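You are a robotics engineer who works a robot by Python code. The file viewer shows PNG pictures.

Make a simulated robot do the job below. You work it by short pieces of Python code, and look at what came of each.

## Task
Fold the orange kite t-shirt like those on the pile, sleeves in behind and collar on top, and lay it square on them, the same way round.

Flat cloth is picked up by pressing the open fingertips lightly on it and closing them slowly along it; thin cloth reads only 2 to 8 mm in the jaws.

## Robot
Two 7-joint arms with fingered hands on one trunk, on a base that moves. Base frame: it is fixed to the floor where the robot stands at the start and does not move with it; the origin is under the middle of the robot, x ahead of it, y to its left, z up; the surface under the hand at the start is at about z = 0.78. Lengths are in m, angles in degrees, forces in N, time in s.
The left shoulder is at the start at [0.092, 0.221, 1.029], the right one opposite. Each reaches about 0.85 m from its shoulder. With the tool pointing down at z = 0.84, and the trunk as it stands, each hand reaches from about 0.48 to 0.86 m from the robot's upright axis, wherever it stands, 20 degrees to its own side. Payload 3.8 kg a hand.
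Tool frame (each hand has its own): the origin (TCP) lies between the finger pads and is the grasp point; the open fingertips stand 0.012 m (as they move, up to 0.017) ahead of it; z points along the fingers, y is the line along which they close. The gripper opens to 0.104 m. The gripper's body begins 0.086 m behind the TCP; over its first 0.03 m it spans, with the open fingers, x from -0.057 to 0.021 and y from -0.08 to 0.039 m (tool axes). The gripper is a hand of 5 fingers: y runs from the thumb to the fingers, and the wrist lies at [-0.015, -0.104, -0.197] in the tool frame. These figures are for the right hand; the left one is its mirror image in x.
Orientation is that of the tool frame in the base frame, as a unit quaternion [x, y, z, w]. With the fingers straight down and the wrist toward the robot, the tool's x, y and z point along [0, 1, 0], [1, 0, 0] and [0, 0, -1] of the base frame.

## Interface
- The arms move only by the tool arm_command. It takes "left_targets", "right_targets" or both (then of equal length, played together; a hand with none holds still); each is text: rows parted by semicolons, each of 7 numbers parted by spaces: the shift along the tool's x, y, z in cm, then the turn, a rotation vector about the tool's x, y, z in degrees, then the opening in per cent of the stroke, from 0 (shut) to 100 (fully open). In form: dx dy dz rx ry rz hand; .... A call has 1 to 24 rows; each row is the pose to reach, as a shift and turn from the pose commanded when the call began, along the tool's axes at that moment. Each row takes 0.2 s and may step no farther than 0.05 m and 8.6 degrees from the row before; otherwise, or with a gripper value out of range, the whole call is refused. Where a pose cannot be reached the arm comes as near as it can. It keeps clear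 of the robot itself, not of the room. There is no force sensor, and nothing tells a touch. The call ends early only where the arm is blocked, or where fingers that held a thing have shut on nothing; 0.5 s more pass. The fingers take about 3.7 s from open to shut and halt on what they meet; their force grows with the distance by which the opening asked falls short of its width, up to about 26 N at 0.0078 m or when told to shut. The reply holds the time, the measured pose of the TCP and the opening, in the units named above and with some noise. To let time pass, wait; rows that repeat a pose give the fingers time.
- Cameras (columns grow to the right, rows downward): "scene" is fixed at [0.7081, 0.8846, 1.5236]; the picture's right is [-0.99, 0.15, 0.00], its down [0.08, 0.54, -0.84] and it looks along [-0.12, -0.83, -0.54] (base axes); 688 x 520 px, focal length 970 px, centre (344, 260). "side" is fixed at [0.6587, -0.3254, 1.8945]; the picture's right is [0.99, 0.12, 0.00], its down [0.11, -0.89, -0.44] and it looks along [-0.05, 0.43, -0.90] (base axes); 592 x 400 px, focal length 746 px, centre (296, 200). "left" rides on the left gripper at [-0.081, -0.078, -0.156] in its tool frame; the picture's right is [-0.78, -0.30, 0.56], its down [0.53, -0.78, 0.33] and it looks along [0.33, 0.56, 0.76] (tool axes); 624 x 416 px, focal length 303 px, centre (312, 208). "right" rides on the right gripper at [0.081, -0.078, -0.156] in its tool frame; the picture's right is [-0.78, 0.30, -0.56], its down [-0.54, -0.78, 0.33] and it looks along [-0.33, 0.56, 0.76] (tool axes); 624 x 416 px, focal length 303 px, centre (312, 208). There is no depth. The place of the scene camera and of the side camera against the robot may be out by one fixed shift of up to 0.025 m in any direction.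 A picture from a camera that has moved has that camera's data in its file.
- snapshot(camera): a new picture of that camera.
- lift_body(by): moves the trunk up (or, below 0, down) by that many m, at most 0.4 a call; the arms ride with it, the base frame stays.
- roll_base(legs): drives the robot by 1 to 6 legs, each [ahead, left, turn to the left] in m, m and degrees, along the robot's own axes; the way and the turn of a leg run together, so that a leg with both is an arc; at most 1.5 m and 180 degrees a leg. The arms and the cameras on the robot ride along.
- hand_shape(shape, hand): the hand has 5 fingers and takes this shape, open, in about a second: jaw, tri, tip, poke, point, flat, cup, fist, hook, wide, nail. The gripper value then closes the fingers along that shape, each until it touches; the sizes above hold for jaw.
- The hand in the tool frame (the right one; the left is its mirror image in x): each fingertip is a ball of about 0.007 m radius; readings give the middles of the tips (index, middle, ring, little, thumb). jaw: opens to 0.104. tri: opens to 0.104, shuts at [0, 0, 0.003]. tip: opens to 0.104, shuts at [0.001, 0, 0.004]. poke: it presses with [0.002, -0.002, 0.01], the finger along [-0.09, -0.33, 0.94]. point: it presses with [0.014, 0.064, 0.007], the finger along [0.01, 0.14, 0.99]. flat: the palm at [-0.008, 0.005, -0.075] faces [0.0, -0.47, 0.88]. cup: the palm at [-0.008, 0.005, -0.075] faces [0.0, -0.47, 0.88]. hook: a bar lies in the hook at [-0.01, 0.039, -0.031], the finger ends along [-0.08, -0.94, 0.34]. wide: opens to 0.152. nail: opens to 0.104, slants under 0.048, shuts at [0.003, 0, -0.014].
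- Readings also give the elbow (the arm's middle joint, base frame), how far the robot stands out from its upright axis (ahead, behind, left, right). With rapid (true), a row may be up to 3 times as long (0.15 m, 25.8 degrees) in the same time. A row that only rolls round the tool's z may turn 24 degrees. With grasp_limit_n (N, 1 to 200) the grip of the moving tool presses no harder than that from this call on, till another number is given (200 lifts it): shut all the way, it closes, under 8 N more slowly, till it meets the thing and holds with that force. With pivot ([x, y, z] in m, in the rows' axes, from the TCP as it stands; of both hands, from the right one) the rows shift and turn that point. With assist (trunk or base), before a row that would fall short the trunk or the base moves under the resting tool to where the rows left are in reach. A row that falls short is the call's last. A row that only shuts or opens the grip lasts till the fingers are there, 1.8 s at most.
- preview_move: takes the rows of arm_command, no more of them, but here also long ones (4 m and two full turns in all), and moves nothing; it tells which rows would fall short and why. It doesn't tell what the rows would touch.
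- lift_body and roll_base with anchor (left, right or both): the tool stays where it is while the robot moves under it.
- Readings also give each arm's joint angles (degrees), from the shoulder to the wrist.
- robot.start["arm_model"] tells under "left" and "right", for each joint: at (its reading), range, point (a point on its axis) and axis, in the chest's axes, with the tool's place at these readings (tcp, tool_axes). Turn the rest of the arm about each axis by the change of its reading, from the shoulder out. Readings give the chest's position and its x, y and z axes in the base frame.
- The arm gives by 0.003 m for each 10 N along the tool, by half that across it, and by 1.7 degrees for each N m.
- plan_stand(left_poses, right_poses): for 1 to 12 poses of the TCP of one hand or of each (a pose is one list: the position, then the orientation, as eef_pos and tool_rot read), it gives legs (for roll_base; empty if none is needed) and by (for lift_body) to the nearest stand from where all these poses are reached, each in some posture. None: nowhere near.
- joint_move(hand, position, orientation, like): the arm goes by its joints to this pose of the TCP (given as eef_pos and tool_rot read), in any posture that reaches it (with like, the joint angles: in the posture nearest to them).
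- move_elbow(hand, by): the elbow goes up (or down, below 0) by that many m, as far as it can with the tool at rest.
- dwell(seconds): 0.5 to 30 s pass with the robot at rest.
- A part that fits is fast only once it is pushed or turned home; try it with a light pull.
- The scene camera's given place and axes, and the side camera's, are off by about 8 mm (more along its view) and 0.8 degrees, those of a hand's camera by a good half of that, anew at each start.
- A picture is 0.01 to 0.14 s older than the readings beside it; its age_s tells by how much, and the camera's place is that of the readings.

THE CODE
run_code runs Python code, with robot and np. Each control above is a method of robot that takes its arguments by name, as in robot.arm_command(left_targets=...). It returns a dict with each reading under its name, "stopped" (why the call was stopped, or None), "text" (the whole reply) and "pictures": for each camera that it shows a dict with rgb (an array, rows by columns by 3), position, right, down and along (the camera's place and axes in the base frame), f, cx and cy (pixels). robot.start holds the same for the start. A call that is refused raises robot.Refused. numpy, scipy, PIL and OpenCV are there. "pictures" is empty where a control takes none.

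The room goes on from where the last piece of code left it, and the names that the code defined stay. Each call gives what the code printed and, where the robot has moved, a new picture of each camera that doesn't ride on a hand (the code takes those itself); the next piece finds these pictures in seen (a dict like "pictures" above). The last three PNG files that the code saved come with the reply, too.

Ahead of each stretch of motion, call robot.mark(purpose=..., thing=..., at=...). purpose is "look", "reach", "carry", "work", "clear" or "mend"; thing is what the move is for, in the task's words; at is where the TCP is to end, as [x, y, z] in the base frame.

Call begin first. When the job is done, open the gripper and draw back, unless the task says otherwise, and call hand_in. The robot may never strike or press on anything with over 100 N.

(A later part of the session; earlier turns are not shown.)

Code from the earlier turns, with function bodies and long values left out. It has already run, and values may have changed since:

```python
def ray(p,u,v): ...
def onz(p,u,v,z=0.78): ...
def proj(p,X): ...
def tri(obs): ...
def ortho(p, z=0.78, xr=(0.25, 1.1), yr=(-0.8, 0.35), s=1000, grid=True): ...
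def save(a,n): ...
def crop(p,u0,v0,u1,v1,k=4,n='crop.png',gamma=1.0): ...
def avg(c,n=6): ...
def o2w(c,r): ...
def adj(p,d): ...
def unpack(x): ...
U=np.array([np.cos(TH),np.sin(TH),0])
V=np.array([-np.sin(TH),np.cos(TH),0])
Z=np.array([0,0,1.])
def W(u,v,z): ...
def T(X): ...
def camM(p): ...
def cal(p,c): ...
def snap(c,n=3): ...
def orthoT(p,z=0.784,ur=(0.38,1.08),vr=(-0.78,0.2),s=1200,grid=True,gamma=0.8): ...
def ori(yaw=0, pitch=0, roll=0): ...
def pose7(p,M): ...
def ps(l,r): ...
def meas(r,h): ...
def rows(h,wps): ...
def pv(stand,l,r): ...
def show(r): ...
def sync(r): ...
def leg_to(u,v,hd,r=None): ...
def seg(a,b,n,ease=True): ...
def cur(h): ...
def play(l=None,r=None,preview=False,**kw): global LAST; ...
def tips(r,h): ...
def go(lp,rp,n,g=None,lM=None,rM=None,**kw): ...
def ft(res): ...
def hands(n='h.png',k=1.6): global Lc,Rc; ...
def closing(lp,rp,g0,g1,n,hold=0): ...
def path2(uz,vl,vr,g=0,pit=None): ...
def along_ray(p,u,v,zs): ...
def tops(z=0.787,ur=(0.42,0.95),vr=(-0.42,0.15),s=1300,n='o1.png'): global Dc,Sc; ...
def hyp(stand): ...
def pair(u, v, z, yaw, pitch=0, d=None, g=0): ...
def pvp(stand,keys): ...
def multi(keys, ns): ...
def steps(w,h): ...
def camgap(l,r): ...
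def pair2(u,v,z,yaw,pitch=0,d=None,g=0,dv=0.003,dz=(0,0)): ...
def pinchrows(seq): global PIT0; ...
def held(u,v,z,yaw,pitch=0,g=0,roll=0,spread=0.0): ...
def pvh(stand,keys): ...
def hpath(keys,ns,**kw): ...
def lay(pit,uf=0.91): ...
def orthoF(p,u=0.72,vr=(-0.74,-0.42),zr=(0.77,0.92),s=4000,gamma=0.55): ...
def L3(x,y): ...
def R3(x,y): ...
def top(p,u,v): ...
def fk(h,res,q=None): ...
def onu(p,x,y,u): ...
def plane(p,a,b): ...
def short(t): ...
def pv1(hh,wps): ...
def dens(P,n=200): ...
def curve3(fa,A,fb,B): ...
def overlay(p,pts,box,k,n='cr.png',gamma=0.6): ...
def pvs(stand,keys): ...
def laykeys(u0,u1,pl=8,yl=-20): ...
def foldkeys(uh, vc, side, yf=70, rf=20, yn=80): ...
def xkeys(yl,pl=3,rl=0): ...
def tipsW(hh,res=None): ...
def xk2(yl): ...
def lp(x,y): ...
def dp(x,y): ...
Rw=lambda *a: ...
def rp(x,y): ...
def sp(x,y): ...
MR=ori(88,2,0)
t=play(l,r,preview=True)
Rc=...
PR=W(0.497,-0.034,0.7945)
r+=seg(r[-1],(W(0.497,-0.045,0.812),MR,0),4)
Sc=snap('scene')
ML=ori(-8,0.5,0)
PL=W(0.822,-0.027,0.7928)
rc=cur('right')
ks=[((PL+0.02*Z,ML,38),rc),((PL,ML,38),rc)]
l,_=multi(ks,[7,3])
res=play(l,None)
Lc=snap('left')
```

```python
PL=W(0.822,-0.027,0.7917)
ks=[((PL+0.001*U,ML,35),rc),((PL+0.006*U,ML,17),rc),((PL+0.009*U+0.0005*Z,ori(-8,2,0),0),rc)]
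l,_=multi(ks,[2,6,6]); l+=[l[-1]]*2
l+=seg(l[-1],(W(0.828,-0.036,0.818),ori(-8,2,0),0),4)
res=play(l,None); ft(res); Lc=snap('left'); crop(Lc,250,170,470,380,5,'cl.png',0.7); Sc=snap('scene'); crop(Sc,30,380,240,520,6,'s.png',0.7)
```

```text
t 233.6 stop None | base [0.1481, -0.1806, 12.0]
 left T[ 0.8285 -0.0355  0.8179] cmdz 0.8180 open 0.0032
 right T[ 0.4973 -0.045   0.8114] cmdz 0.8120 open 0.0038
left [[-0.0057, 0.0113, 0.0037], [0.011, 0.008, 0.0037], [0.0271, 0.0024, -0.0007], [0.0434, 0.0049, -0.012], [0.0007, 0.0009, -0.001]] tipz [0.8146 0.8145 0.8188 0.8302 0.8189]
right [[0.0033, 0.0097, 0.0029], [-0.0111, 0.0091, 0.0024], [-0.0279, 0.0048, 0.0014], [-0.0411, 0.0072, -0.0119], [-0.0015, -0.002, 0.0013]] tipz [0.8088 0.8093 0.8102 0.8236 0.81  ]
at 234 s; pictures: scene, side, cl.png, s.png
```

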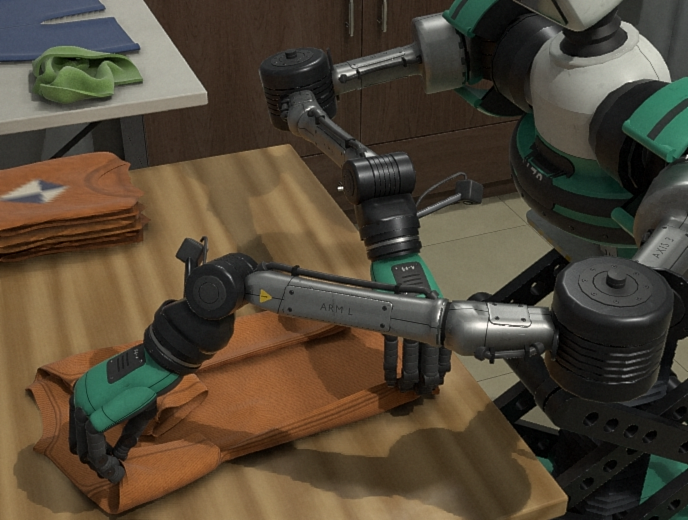

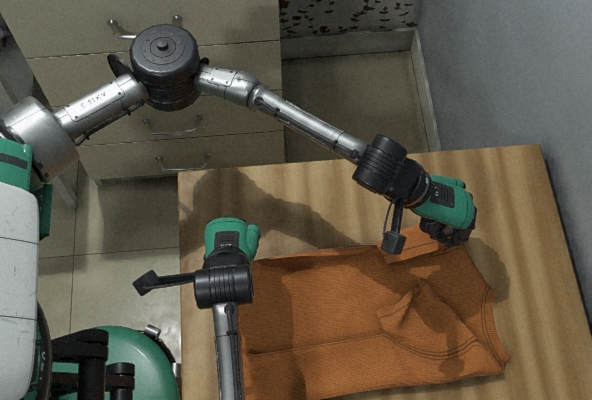

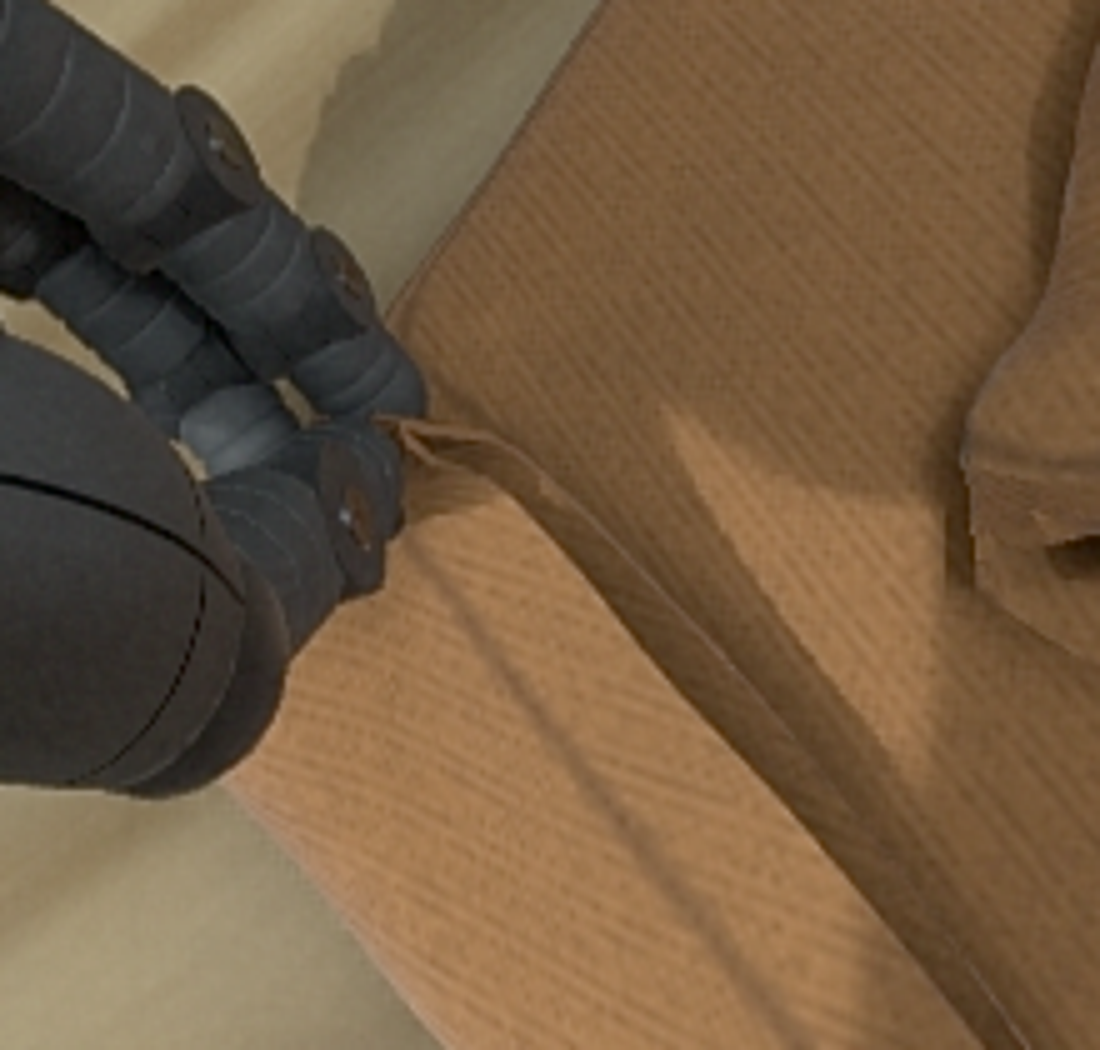

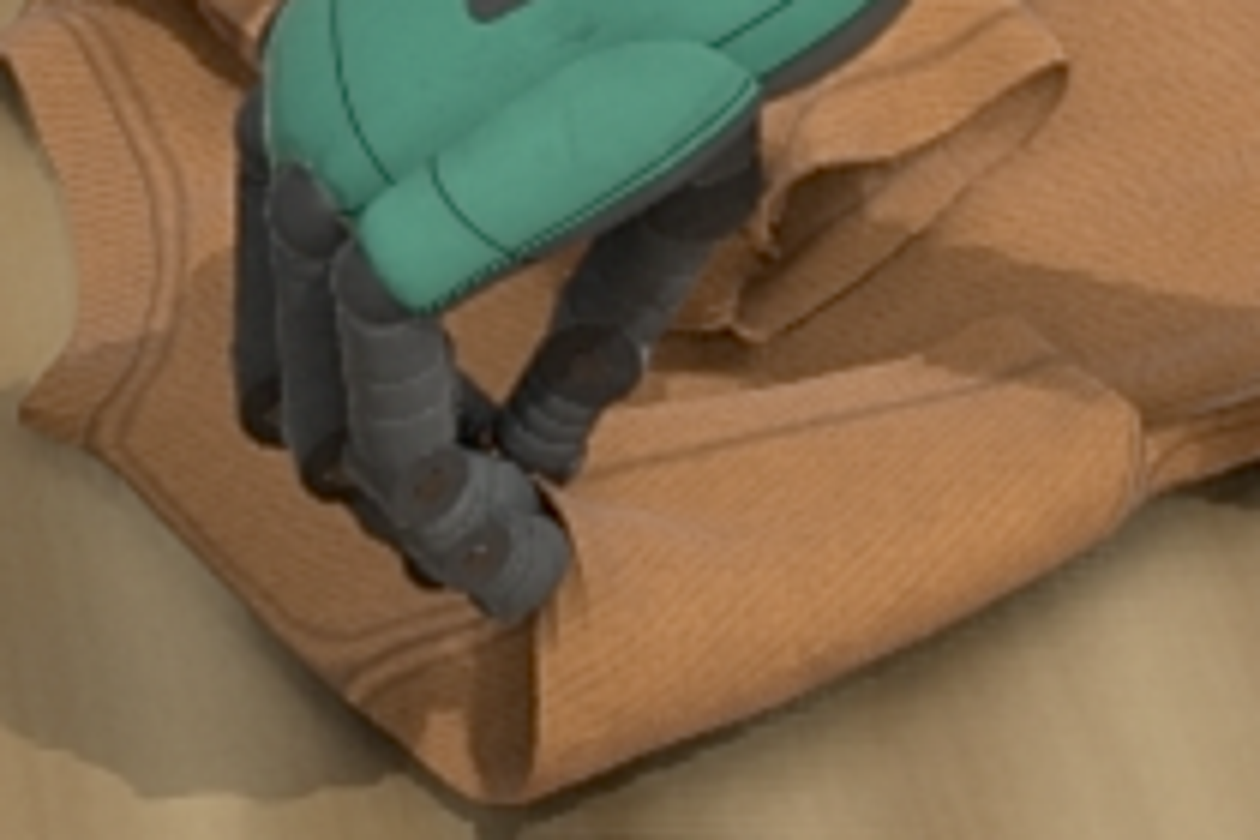

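```python
ks=[((W(0.817,-0.068,0.885),ori(-18,3,0),0),(W(0.497,-0.066,0.838),ori(88,5,0),0)),
    ((W(0.805,-0.125,0.905),ori(-28,4,0),0),(W(0.497,-0.092,0.850),ori(88,9,0),0)),
    ((W(0.799,-0.185,0.872),ori(-36,5,0),0),(W(0.497,-0.116,0.835),ori(88,13,0),0)),
    ((W(0.797,-0.220,0.820),ori(-40,5,0),0),(W(0.497,-0.131,0.810),ori(88,16,0),0))]
l,r=multi(ks,[4,4,4,6]); print(camgap(l,r)); t=play(l,r,preview=True)
if 'every row' in t:
    robot.mark(purpose='work',thing='orange kite t-shirt (fold the left side and sleeve onto the back)',at=[float(x) for x in ks[-1][0][0]])
    res=play(l,r); tops(0.79,(0.42,0.96),(-0.36,0.06),1400); hands()
```

```text
0.26575761776880225
every row is in reach
t 237.6 stop None | base [0.1481, -0.1806, 12.0]
 left T[ 0.7979 -0.2201  0.8196] cmdz 0.8200 open 0.0032
 right T[ 0.4976 -0.1319  0.8097] cmdz 0.8100 open 0.0032
at 238 s; pictures: scene, side, o1.png, h.png
```

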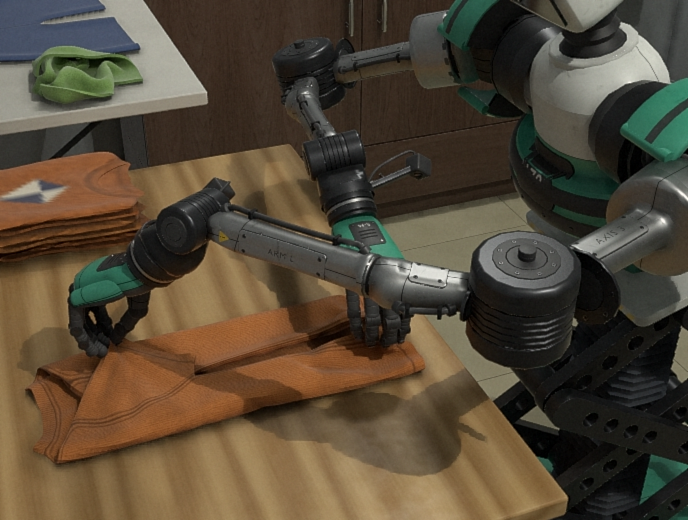

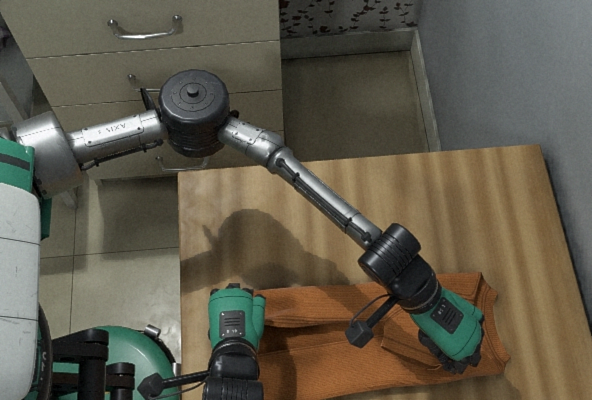

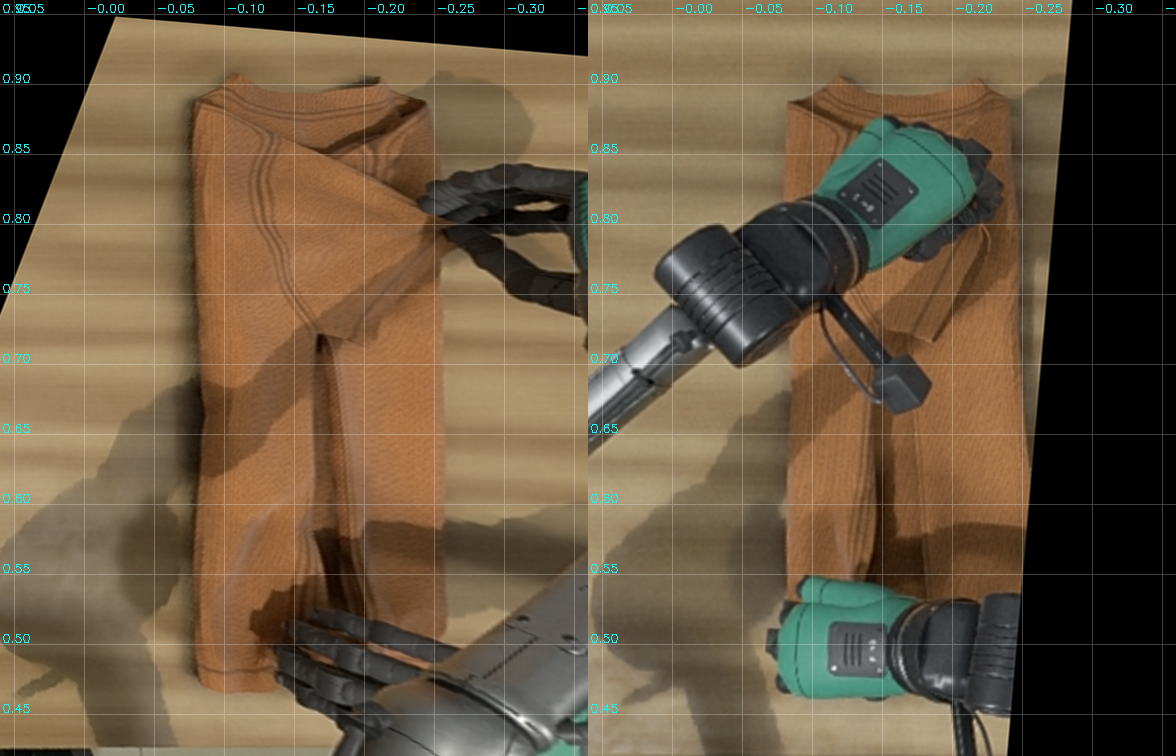

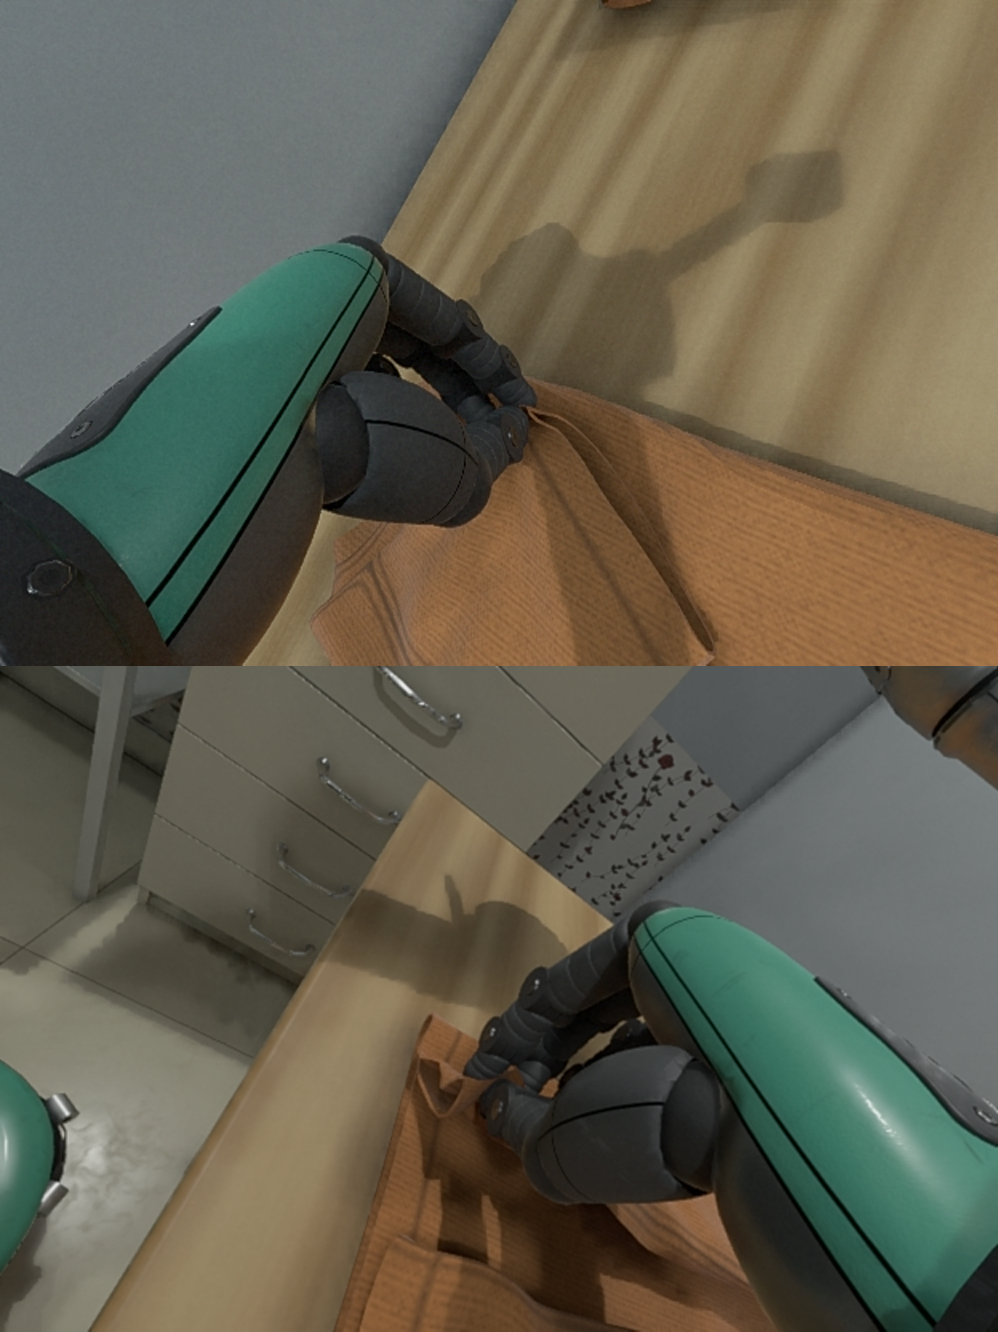

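```python
ks=[((W(0.797,-0.213,0.814),ori(-40,5,0),0),(W(0.497,-0.137,0.808),ori(88,14,0),0)),
    ((W(0.800,-0.213,0.816),ori(-40,5,0),14),(W(0.497,-0.144,0.811),ori(88,10,0),14)),
    ((W(0.802,-0.213,0.83),ori(-40,5,0),26),(W(0.497,-0.152,0.824),ori(88,6,0),26)),
    ((W(0.75,-0.14,0.885),ori(-38,4,0),36),(W(0.505,-0.21,0.875),ori(70,3,0),36))]
l,r=multi(ks,[2,4,3,6]); print(camgap(l,r)); t=play(l,r,preview=True)
if 'every row' in t:
    robot.mark(purpose='clear',thing='orange kite t-shirt (left side)',at=[float(x) for x in ks[-1][0][0]])
    res=play(l,r); tops(0.79,(0.42,0.96),(-0.36,0.06),1400); hands()
def two(u,z,psi,pit,ro=0,g=0,vc=-0.171,d=0.125):
    return ((W(u,vc+d/2,z),ori(-psi,pit,ro),g),(W(u,vc-d/2,z),ori(psi,pit,-ro),g))
for ub in (0.11,0.08,0.05):
    pvs((ub,-0.171,0),[two(0.485,0.85,35,3),two(0.485,0.79,35,3),two(0.68,0.98,30,5,3),two(0.87,0.82,25,0,6,vc=-0.165),two(0.872,0.792,11,3,10,vc=-0.165,d=0.13)])
```

```text
0.2575225720600488
every row is in reach
t 245.2 stop None | base [0.1481, -0.1806, 12.0]
 left T[ 0.7504 -0.14    0.8848] cmdz 0.8850 open 0.0367
 right T[ 0.5044 -0.211   0.8753] cmdz 0.8750 open 0.0360
(0.11, -0.171, 0) left hand would fall short: row 1, 2, 3 (row 1: joint 4 at its end (1 is at the shoulder); short by 0.042 m and 0.0 degrees; another posture of the arm reaches the last p | right hand would fall short: row 1, 2, 3 (row 1: joint 4 at its end (1 is at the shoulder); short by 0.032 m and 15.0 degrees; another posture of the arm reaches the last
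(0.08, -0.171, 0) left hand would fall short: row 1, 2 (row 1: joint 4 at its end (1 is at the shoulder); short by 0.011 m and 0.0 degrees; another posture of the arm reaches the last pose | right hand would fall short: row 1, 2 (row 1: joint 4 at its end (1 is at the shoulder); short by 0.012 m and 6.0 degrees; another posture of the arm reaches the last pos
(0.05, -0.171, 0) left hand would fall short: row 4, 5 (row 4: the arm is stretched; short by 0.036 m and 1.0 degrees; the last pose is in reach with the trunk moved by -0.05 m; with assis | right hand would fall short: row 4, 5 (row 4: the arm is stretched; short by 0.037 m and 1.0 degrees; the last pose is in reach with the trunk moved by -0.05 m; with assi
at 245 s; pictures: scene, side, o1.png, h.png
```

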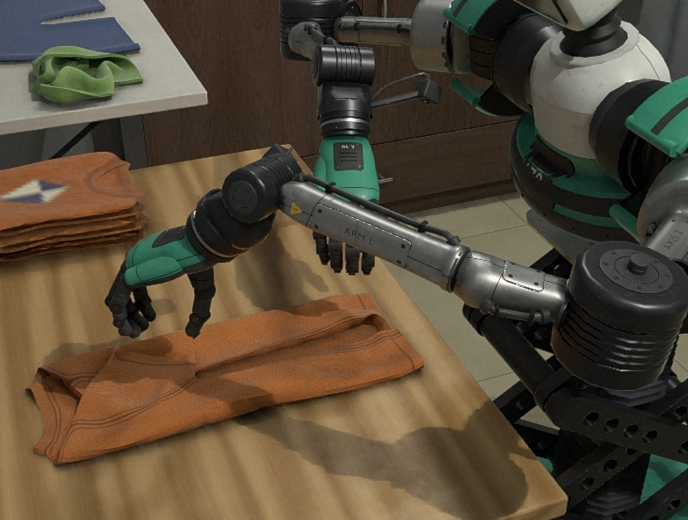

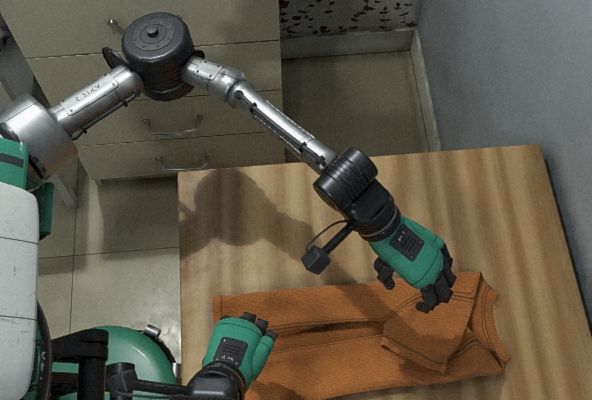

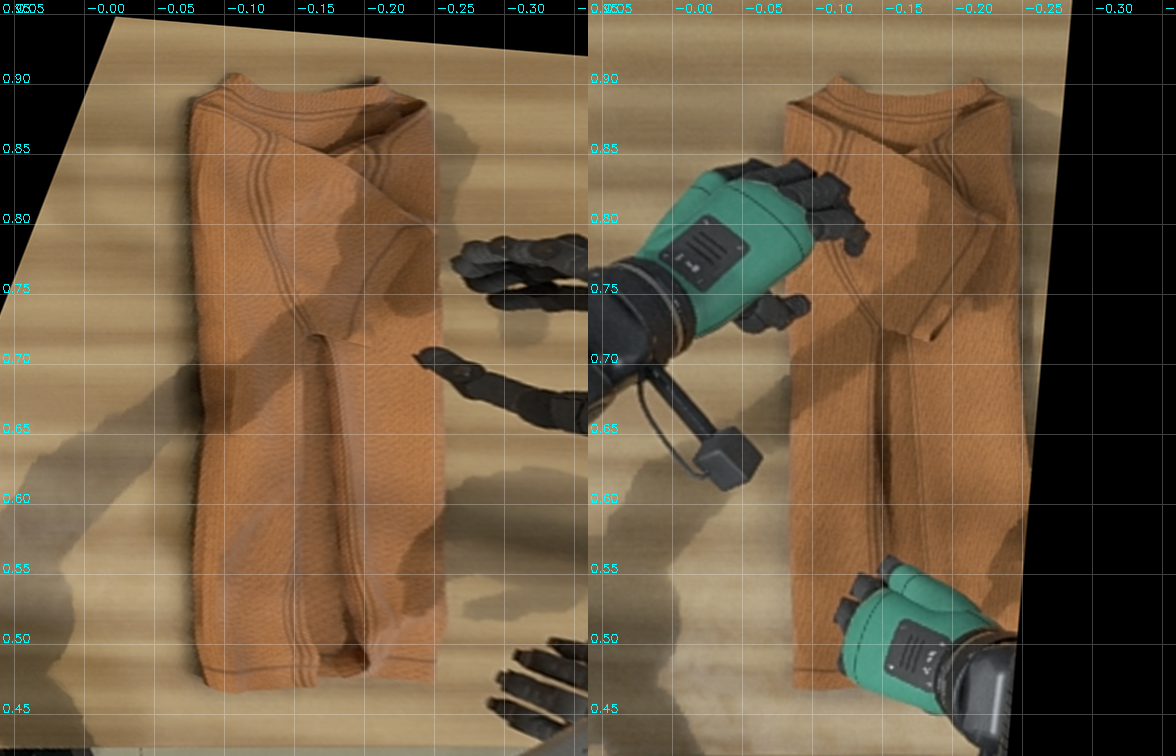

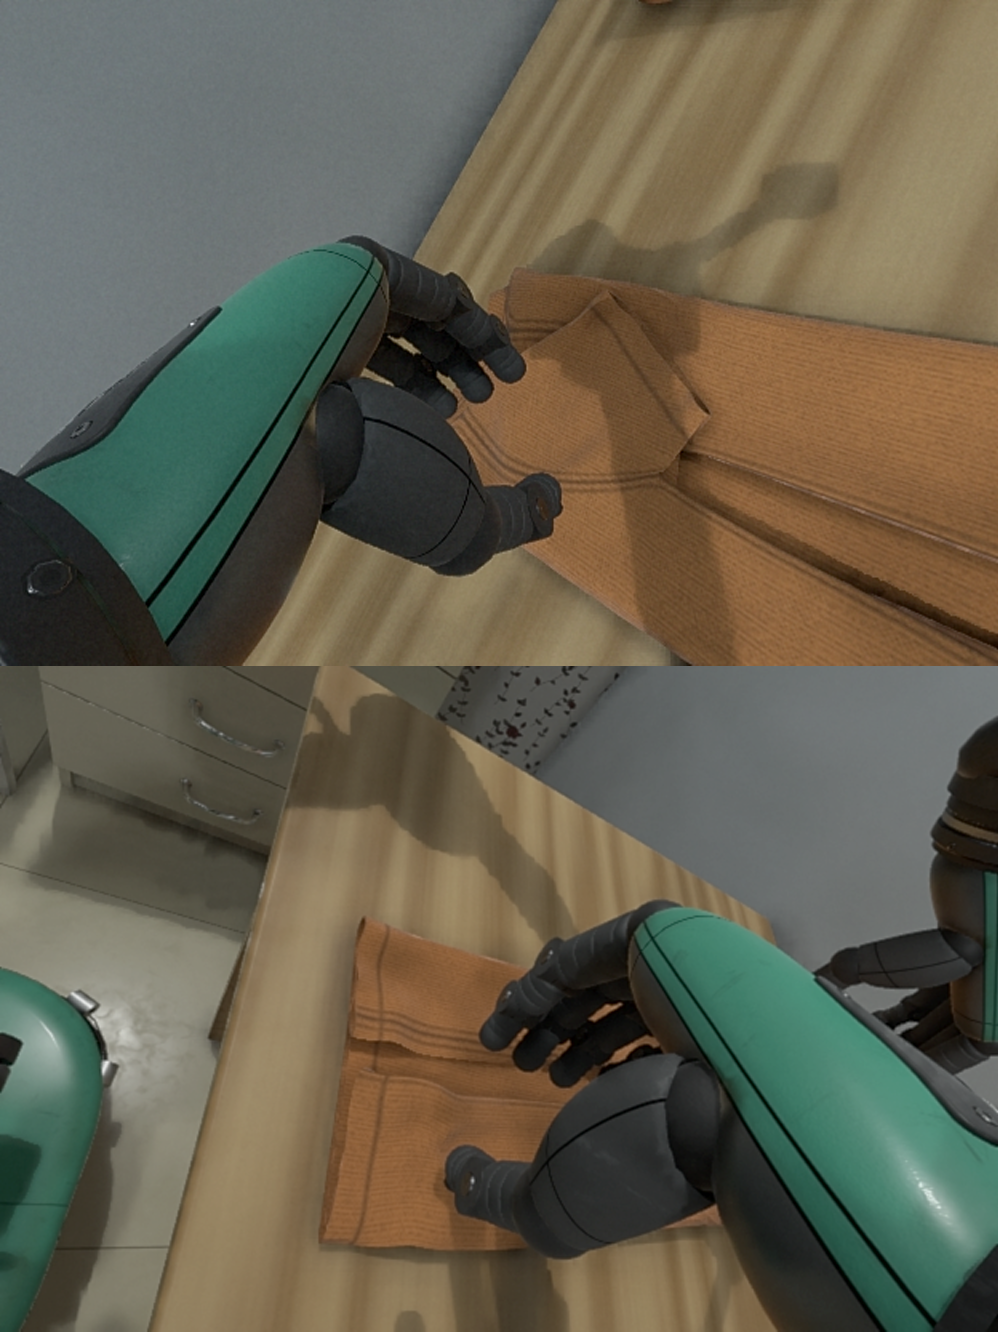

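```python
pvs((0.04,-0.171,0),[two(0.486,0.85,20,5,8,31,d=0.12),two(0.486,0.789,20,5,8,31,d=0.12),two(0.63,0.94,20,5,8,d=0.12)])
pvs((0.145,-0.171,0),[two(0.735,0.94,20,0,8,d=0.12),two(0.872,0.82,20,-15,8,vc=-0.165,d=0.12),two(0.872,0.792,11,3,10,vc=-0.165,d=0.13)])
```

```text
(0.04, -0.171, 0) every row is in reach
(0.145, -0.171, 0) every row is in reach
at 245 s; pictures: scene, side
```

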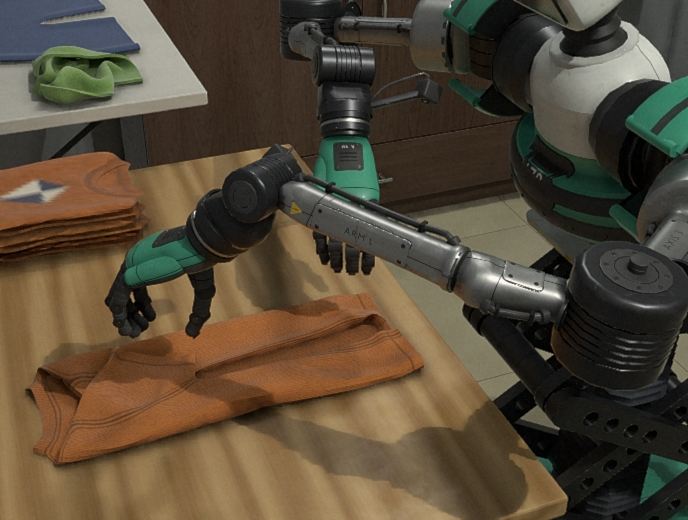

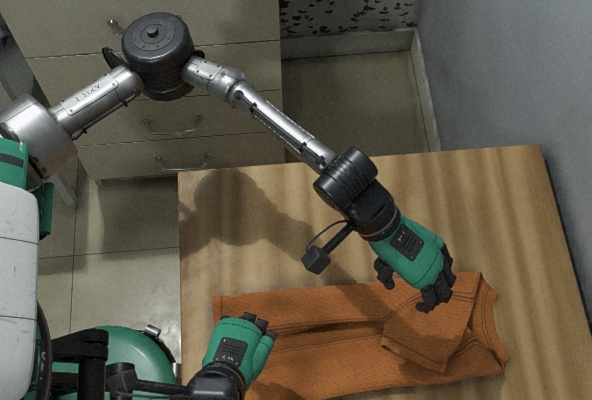

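```python
robot.mark(purpose='reach',thing='orange kite t-shirt (hem end)',at=[float(x) for x in W(0.486,-0.111,0.789)])
LAST=robot.roll_base(legs=[leg_to(0.035,-0.171,0)]); sync(LAST); show(LAST)
ks=[((W(0.55,-0.095,0.865),ori(-27,5,6),33),(W(0.47,-0.225,0.855),ori(40,4,-5),33)),two(0.486,0.815,20,5,8,31,d=0.12)]
l,r=multi(ks,[6,6]); print(camgap(l,r)); t=play(l,r,preview=True)
if 'every row' in t:
    res=play(l,r); ft(res); Lc=snap('left'); Rc=snap('right'); G=two(0.486,0.789,20,5,8,31,d=0.12)
    overlay(Lc,[(G[0][0]+G[0][1]@np.array(t_),(0,255,0),0.007) for t_ in res['left_fingertips']]+[(X,(0,255,255),0.007) for X in tipsW('left')],(250,170,520,380),4,'cl.png')
    overlay(Rc,[(G[1][0]+G[1][1]@np.array(t_),(0,255,0),0.007) for t_ in res['right_fingertips']]+[(X,(0,255,255),0.007) for X in tipsW('right')],(120,170,390,380),4,'cr.png')
```

```text
t 246.9 stop None | base [0.0692, -0.1637, 12.9]
 left T[ 0.6787 -0.0959  0.884 ] cmdz 0.8840 open 0.0367
 right T[ 0.434  -0.1697  0.8748] cmdz 0.8748 open 0.0360
0.0730887178313114
every row is in reach
t 249.8 stop None | base [0.0692, -0.1637, 12.9]
 left T[ 0.4851 -0.1103  0.8158] cmdz 0.8150 open 0.0325
 right T[ 0.4856 -0.23    0.8155] cmdz 0.8150 open 0.0333
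left [[-0.0056, 0.0238, 0.004], [0.0108, 0.0225, 0.0038], [0.0284, 0.0238, -0.0005], [0.0438, 0.0258, -0.0116], [-0.0003, -0.0241, 0.0034]] tipz [0.8147 0.8125 0.8143 0.8232 0.8104]
right [[0.0062, 0.024, 0.0045], [-0.0105, 0.0236, 0.0045], [-0.0276, 0.0233, 0.001], [-0.0419, 0.0261, -0.0123], [-0.0003, -0.0253, 0.0035]] tipz [0.8141 0.8116 0.8126 0.8238 0.8098]
at 250 s; pictures: scene, side, cl.png, cr.png
```

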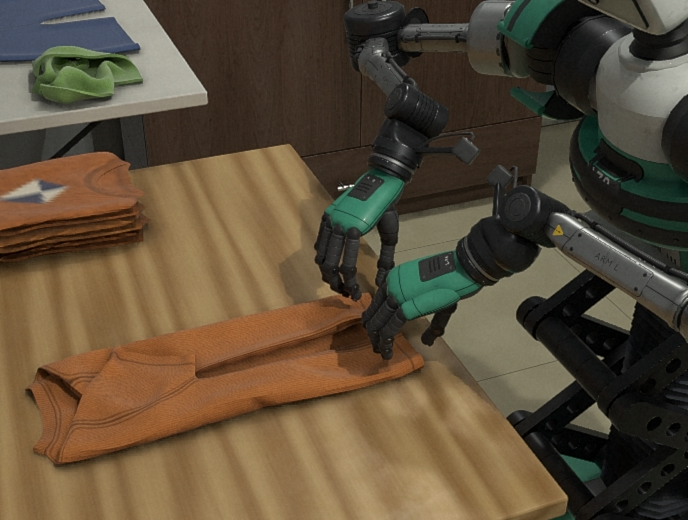

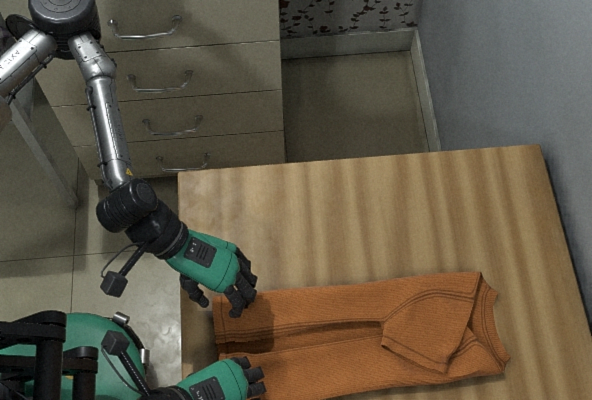

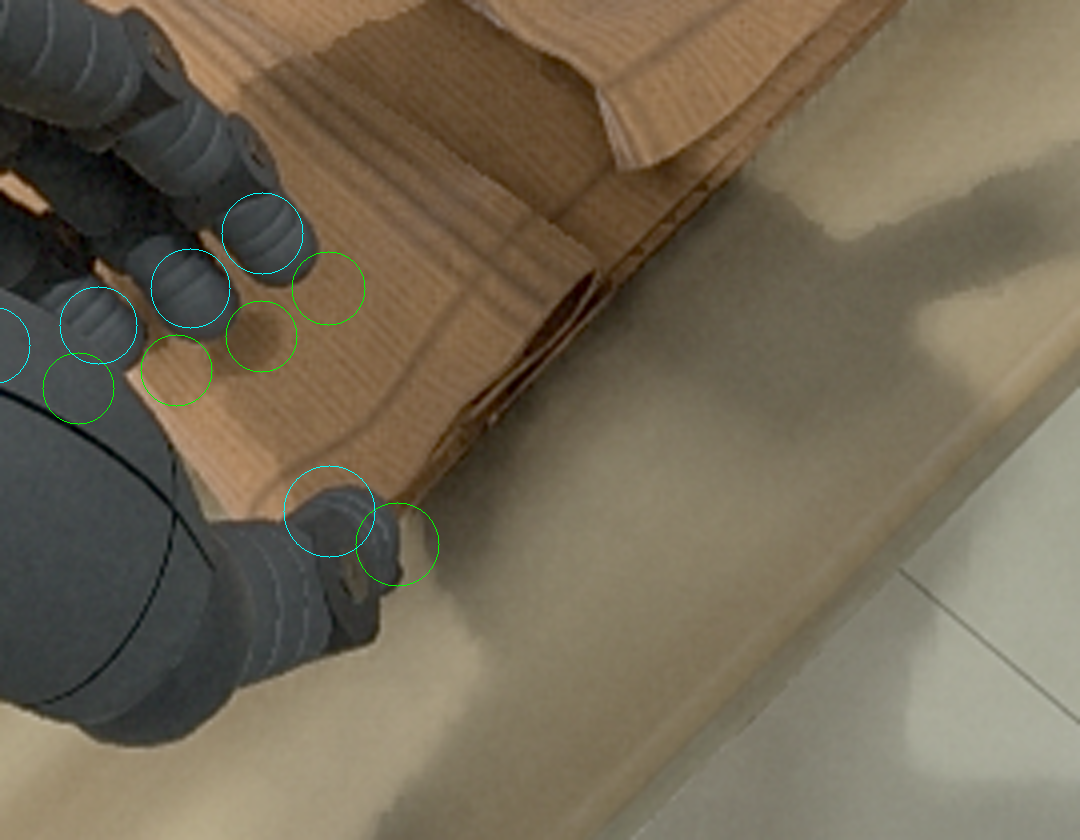

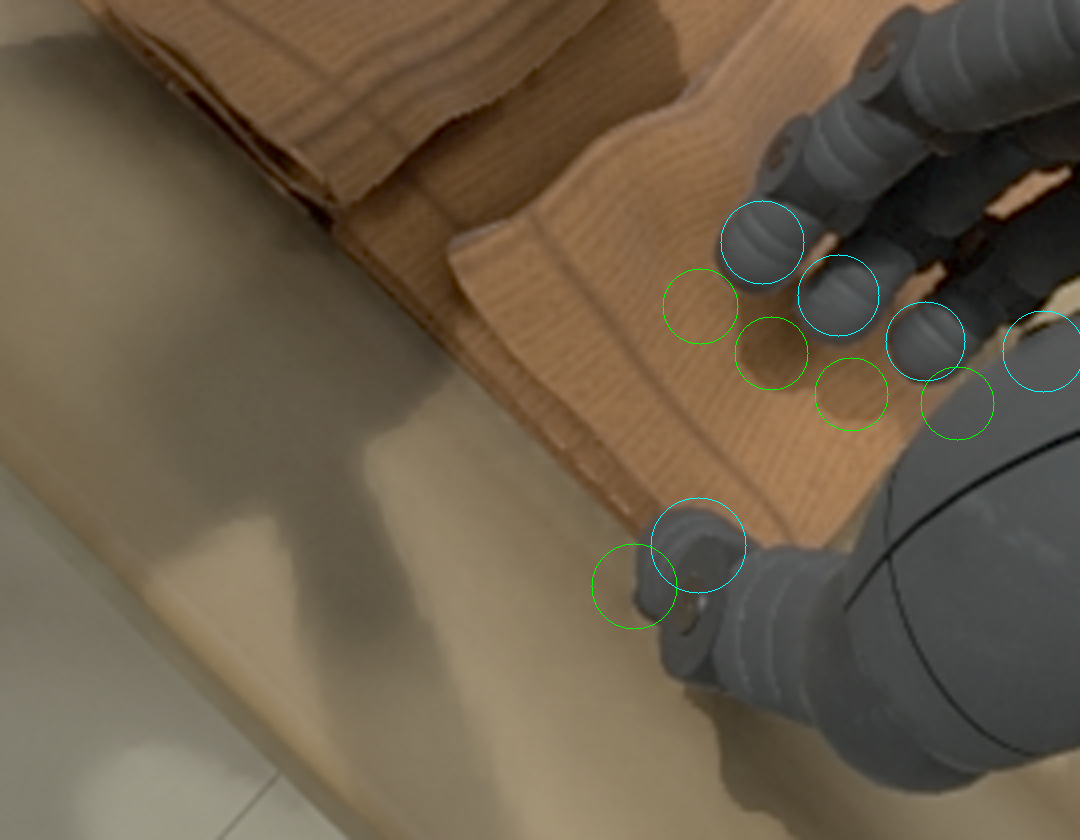

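```python
l,r=multi([two(0.488,0.798,20,4,8,34,d=0.12),two(0.488,0.7885,20,4,8,34,d=0.12)],[2,3])
res=play(l,r); ft(res); hands()
```

```text
t 251.1 stop None | base [0.0692, -0.1637, 12.8]
 left T[ 0.4872 -0.1105  0.7905] cmdz 0.7885 open 0.0353
 right T[ 0.4879 -0.2306  0.7917] cmdz 0.7885 open 0.0350
left [[-0.0063, 0.0252, 0.0037], [0.0116, 0.025, 0.0037], [0.0286, 0.0254, -0.0002], [0.0425, 0.0265, -0.0122], [0.0001, -0.0261, 0.0037]] tipz [0.7896 0.7871 0.7886 0.7986 0.7849]
right [[0.0053, 0.025, 0.0047], [-0.0105, 0.0236, 0.0045], [-0.0278, 0.025, -0.0003], [-0.0419, 0.0261, -0.0123], [0.0, -0.0257, 0.0026]] tipz [0.7898 0.7877 0.7901 0.8001 0.7871]
at 251 s; pictures: scene, side, h.png
```

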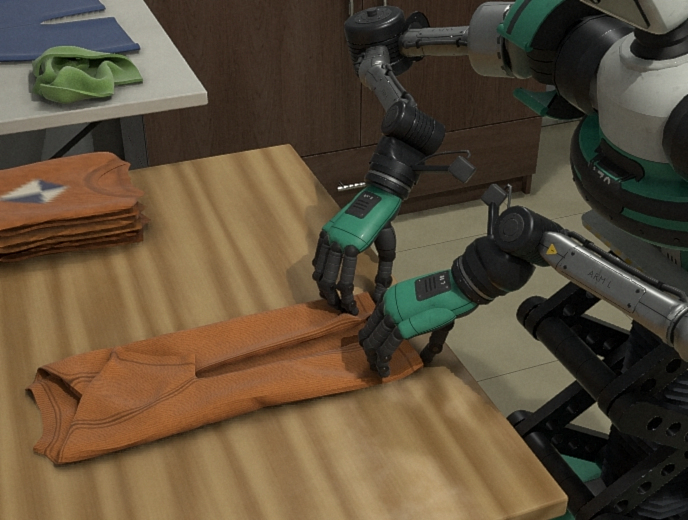

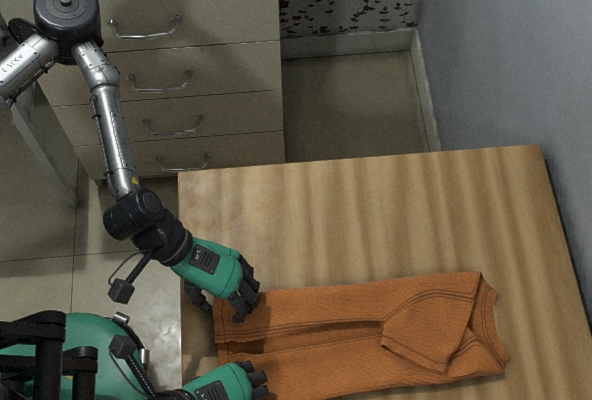

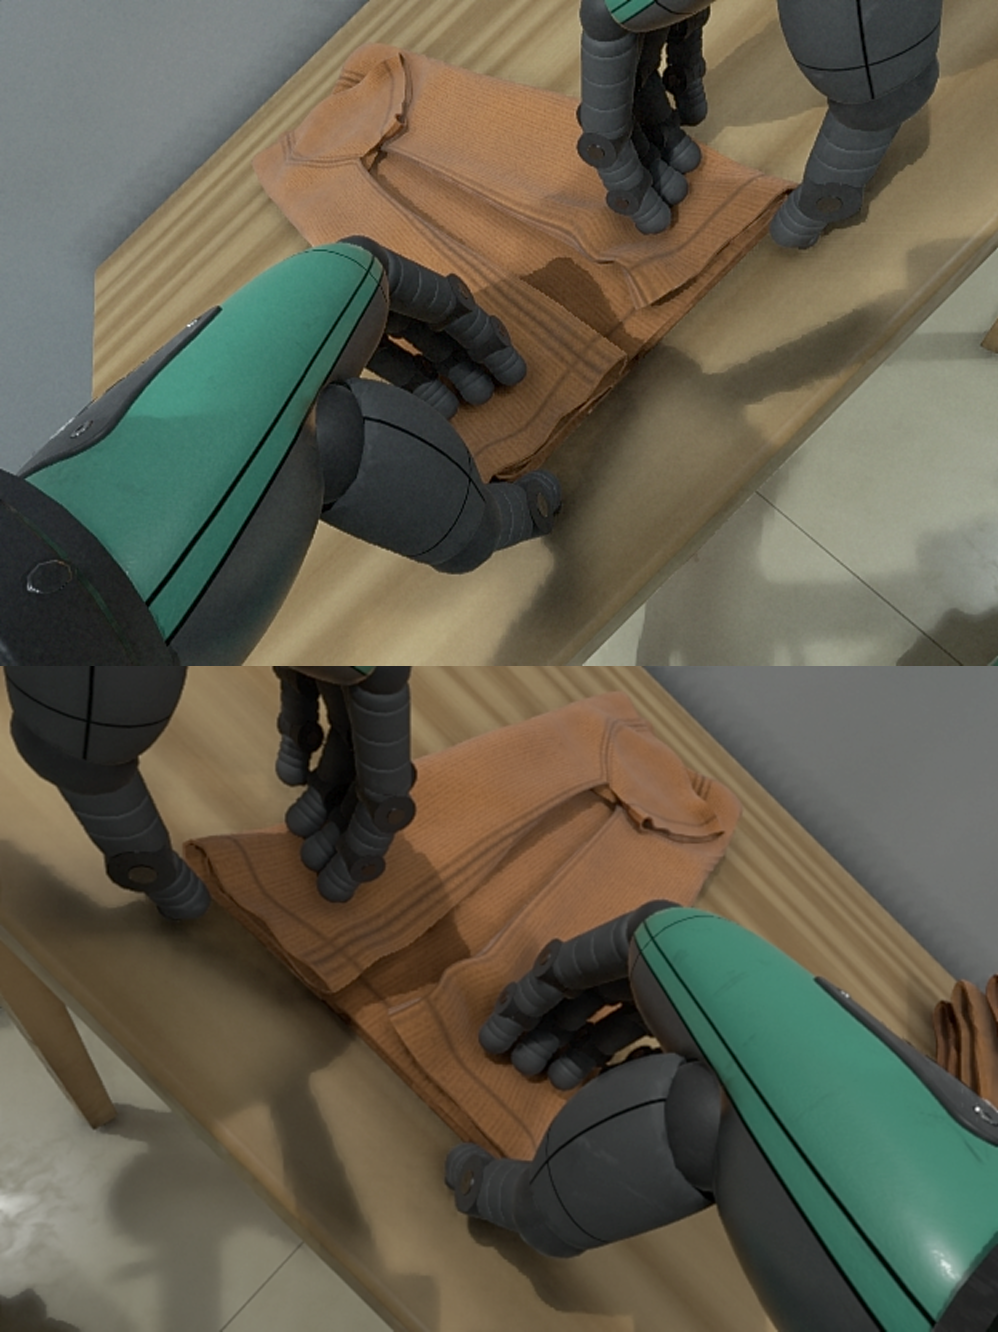

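```python
def two2(u,zl,zr,psi,pit,ro,g,vc=-0.171,d=0.12):
    return ((W(u,vc+d/2,zl),ori(-psi,pit,ro),g),(W(u,vc-d/2,zr),ori(psi,pit,-ro),g))
ks=[two2(0.490,0.789,0.7898,20,4,8,26,d=0.119),two2(0.493,0.789,0.790,20,5,8,12,d=0.117),two2(0.494,0.7895,0.7905,20,7,8,0,d=0.117)]
l,r=multi(ks,[3,5,5]); l+=[l[-1]]*2; r+=[r[-1]]*2
k_=two2(0.515,0.825,0.825,20,7,8,0,d=0.118); l+=seg(l[-1],k_[0],4); r+=seg(r[-1],k_[1],4)
res=play(l,r); ft(res); hands()
```

```text
t 256.2 stop None | base [0.0692, -0.1637, 12.9]
 left T[ 0.5143 -0.1118  0.8259] cmdz 0.8250 open 0.0049
 right T[ 0.5146 -0.23    0.8255] cmdz 0.8250 open 0.0066
left [[-0.006, 0.0119, 0.0041], [0.0125, 0.0104, 0.0032], [0.0279, 0.0061, 0.0014], [0.0419, 0.0079, -0.012], [-0.0002, 0.0003, -0.0006]] tipz [0.8242 0.8223 0.8214 0.8329 0.8266]
right [[0.0027, 0.013, 0.0039], [-0.0121, 0.0104, 0.0025], [-0.0281, 0.0076, 0.0009], [-0.0427, 0.0097, -0.0122], [0.0002, 0.0013, -0.0002]] tipz [0.8236 0.8226 0.8216 0.8327 0.8259]
at 256 s; pictures: scene, side, h.png
```

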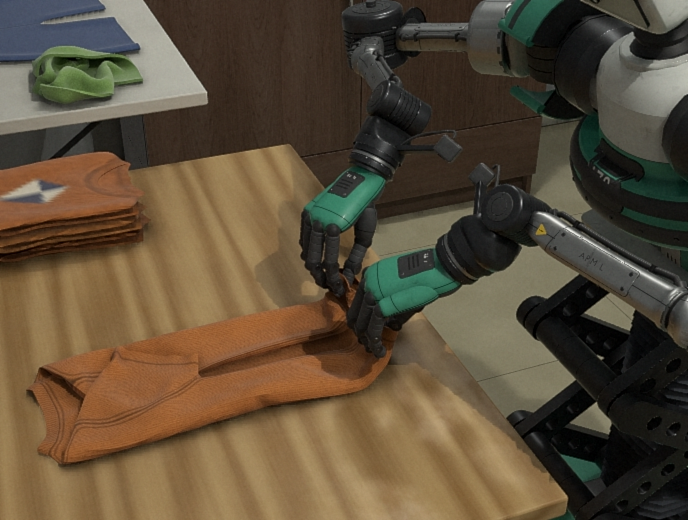

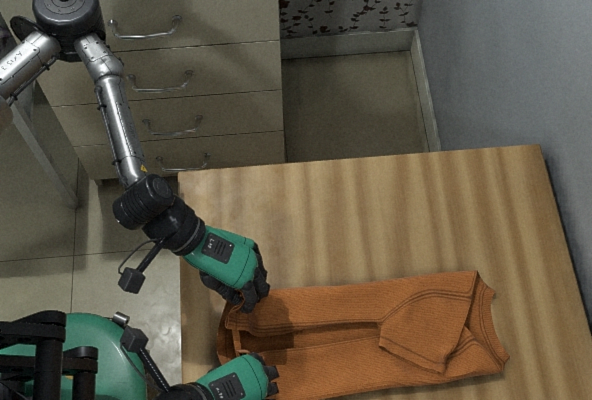

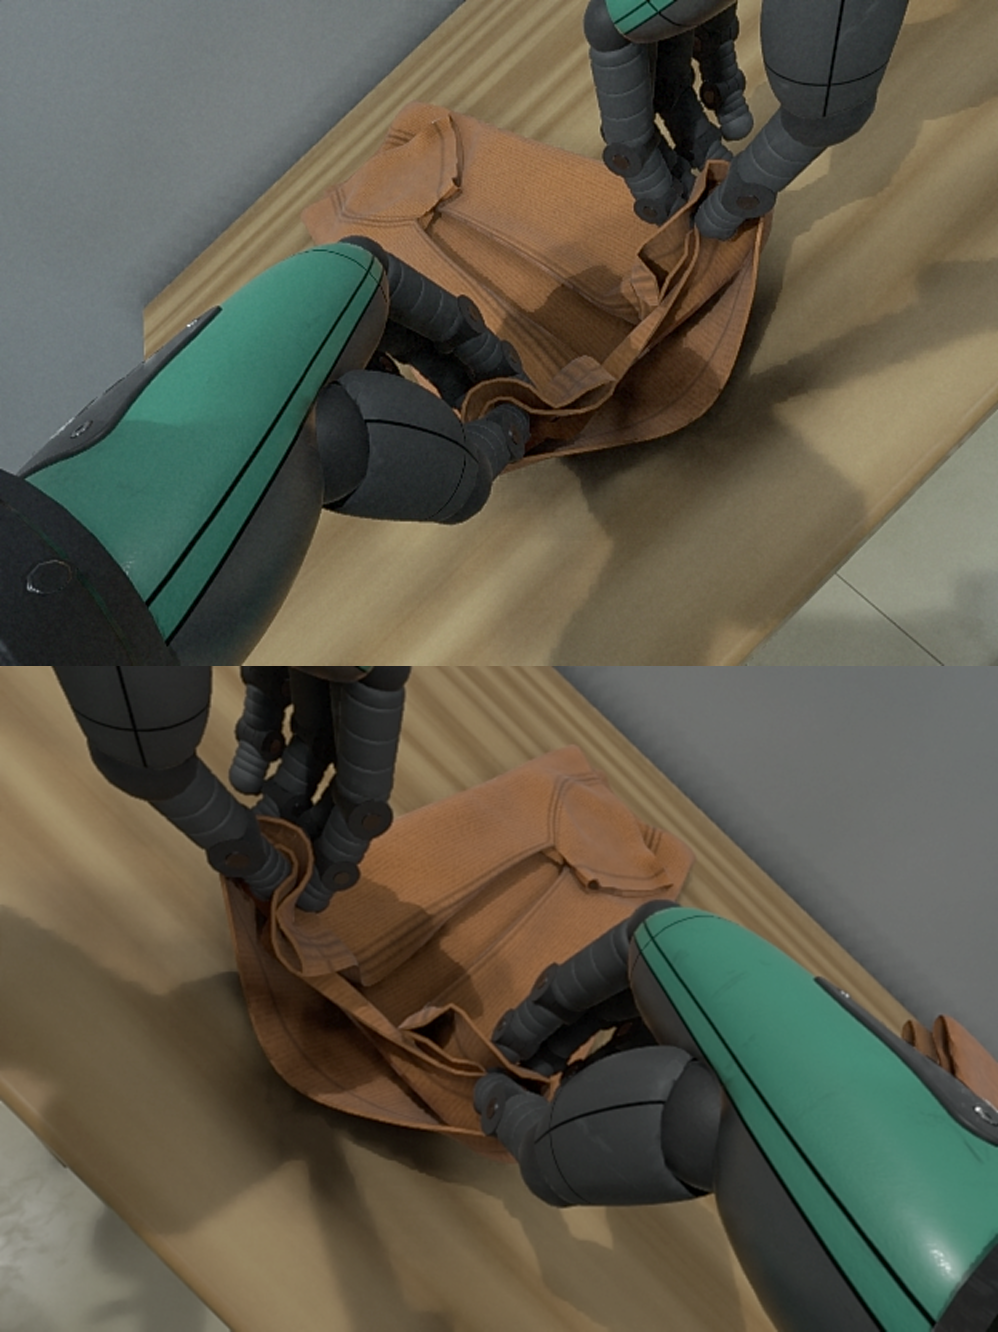

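```python
robot.mark(purpose='work',thing='orange kite t-shirt (fold the hem half over onto the collar half)',at=[float(x) for x in W(0.858,-0.105,0.825)])
l,r=multi([two2(0.575,0.888,0.888,19,8,8,0,d=0.12),two2(0.635,0.942,0.942,18,6,8,0,d=0.122)],[4,4]); print(camgap(l,r))
res=play(l,r)
LAST=robot.roll_base(legs=[leg_to(0.14,-0.168,0)]); sync(LAST); show(LAST)
ks=[two2(0.805,0.90,0.90,17,-5,9,0,vc=-0.166,d=0.122),two2(0.856,0.835,0.835,16,-14,9,0,vc=-0.164,d=0.123)]
l,r=multi(ks,[4,6]); print(camgap(l,r)); t=play(l,r,preview=True)
if 'every row' in t:
    res=play(l,r); tops(0.80,(0.6,0.96),(-0.33,0.0),1900); hands()
```

```text
0.06937572536790447
t 258.2 stop None | base [0.0692, -0.1637, 12.9]
 left T[ 0.6348 -0.1101  0.9428] cmdz 0.9420 open 0.0049
 right T[ 0.6353 -0.232   0.9414] cmdz 0.9420 open 0.0066
t 260.2 stop None | base [0.178, -0.1322, 12.5]
 left T[ 0.7443 -0.1057  0.9423] cmdz 0.9423 open 0.0049
 right T[ 0.7445 -0.2273  0.9406] cmdz 0.9406 open 0.0066
0.03559306225398522
every row is in reach
t 262.8 stop None | base [0.178, -0.1322, 12.5]
 left T[ 0.8558 -0.1023  0.8354] cmdz 0.8350 open 0.0049
 right T[ 0.8556 -0.2251  0.8361] cmdz 0.8350 open 0.0066
at 263 s; pictures: scene, side, o1.png, h.png
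```

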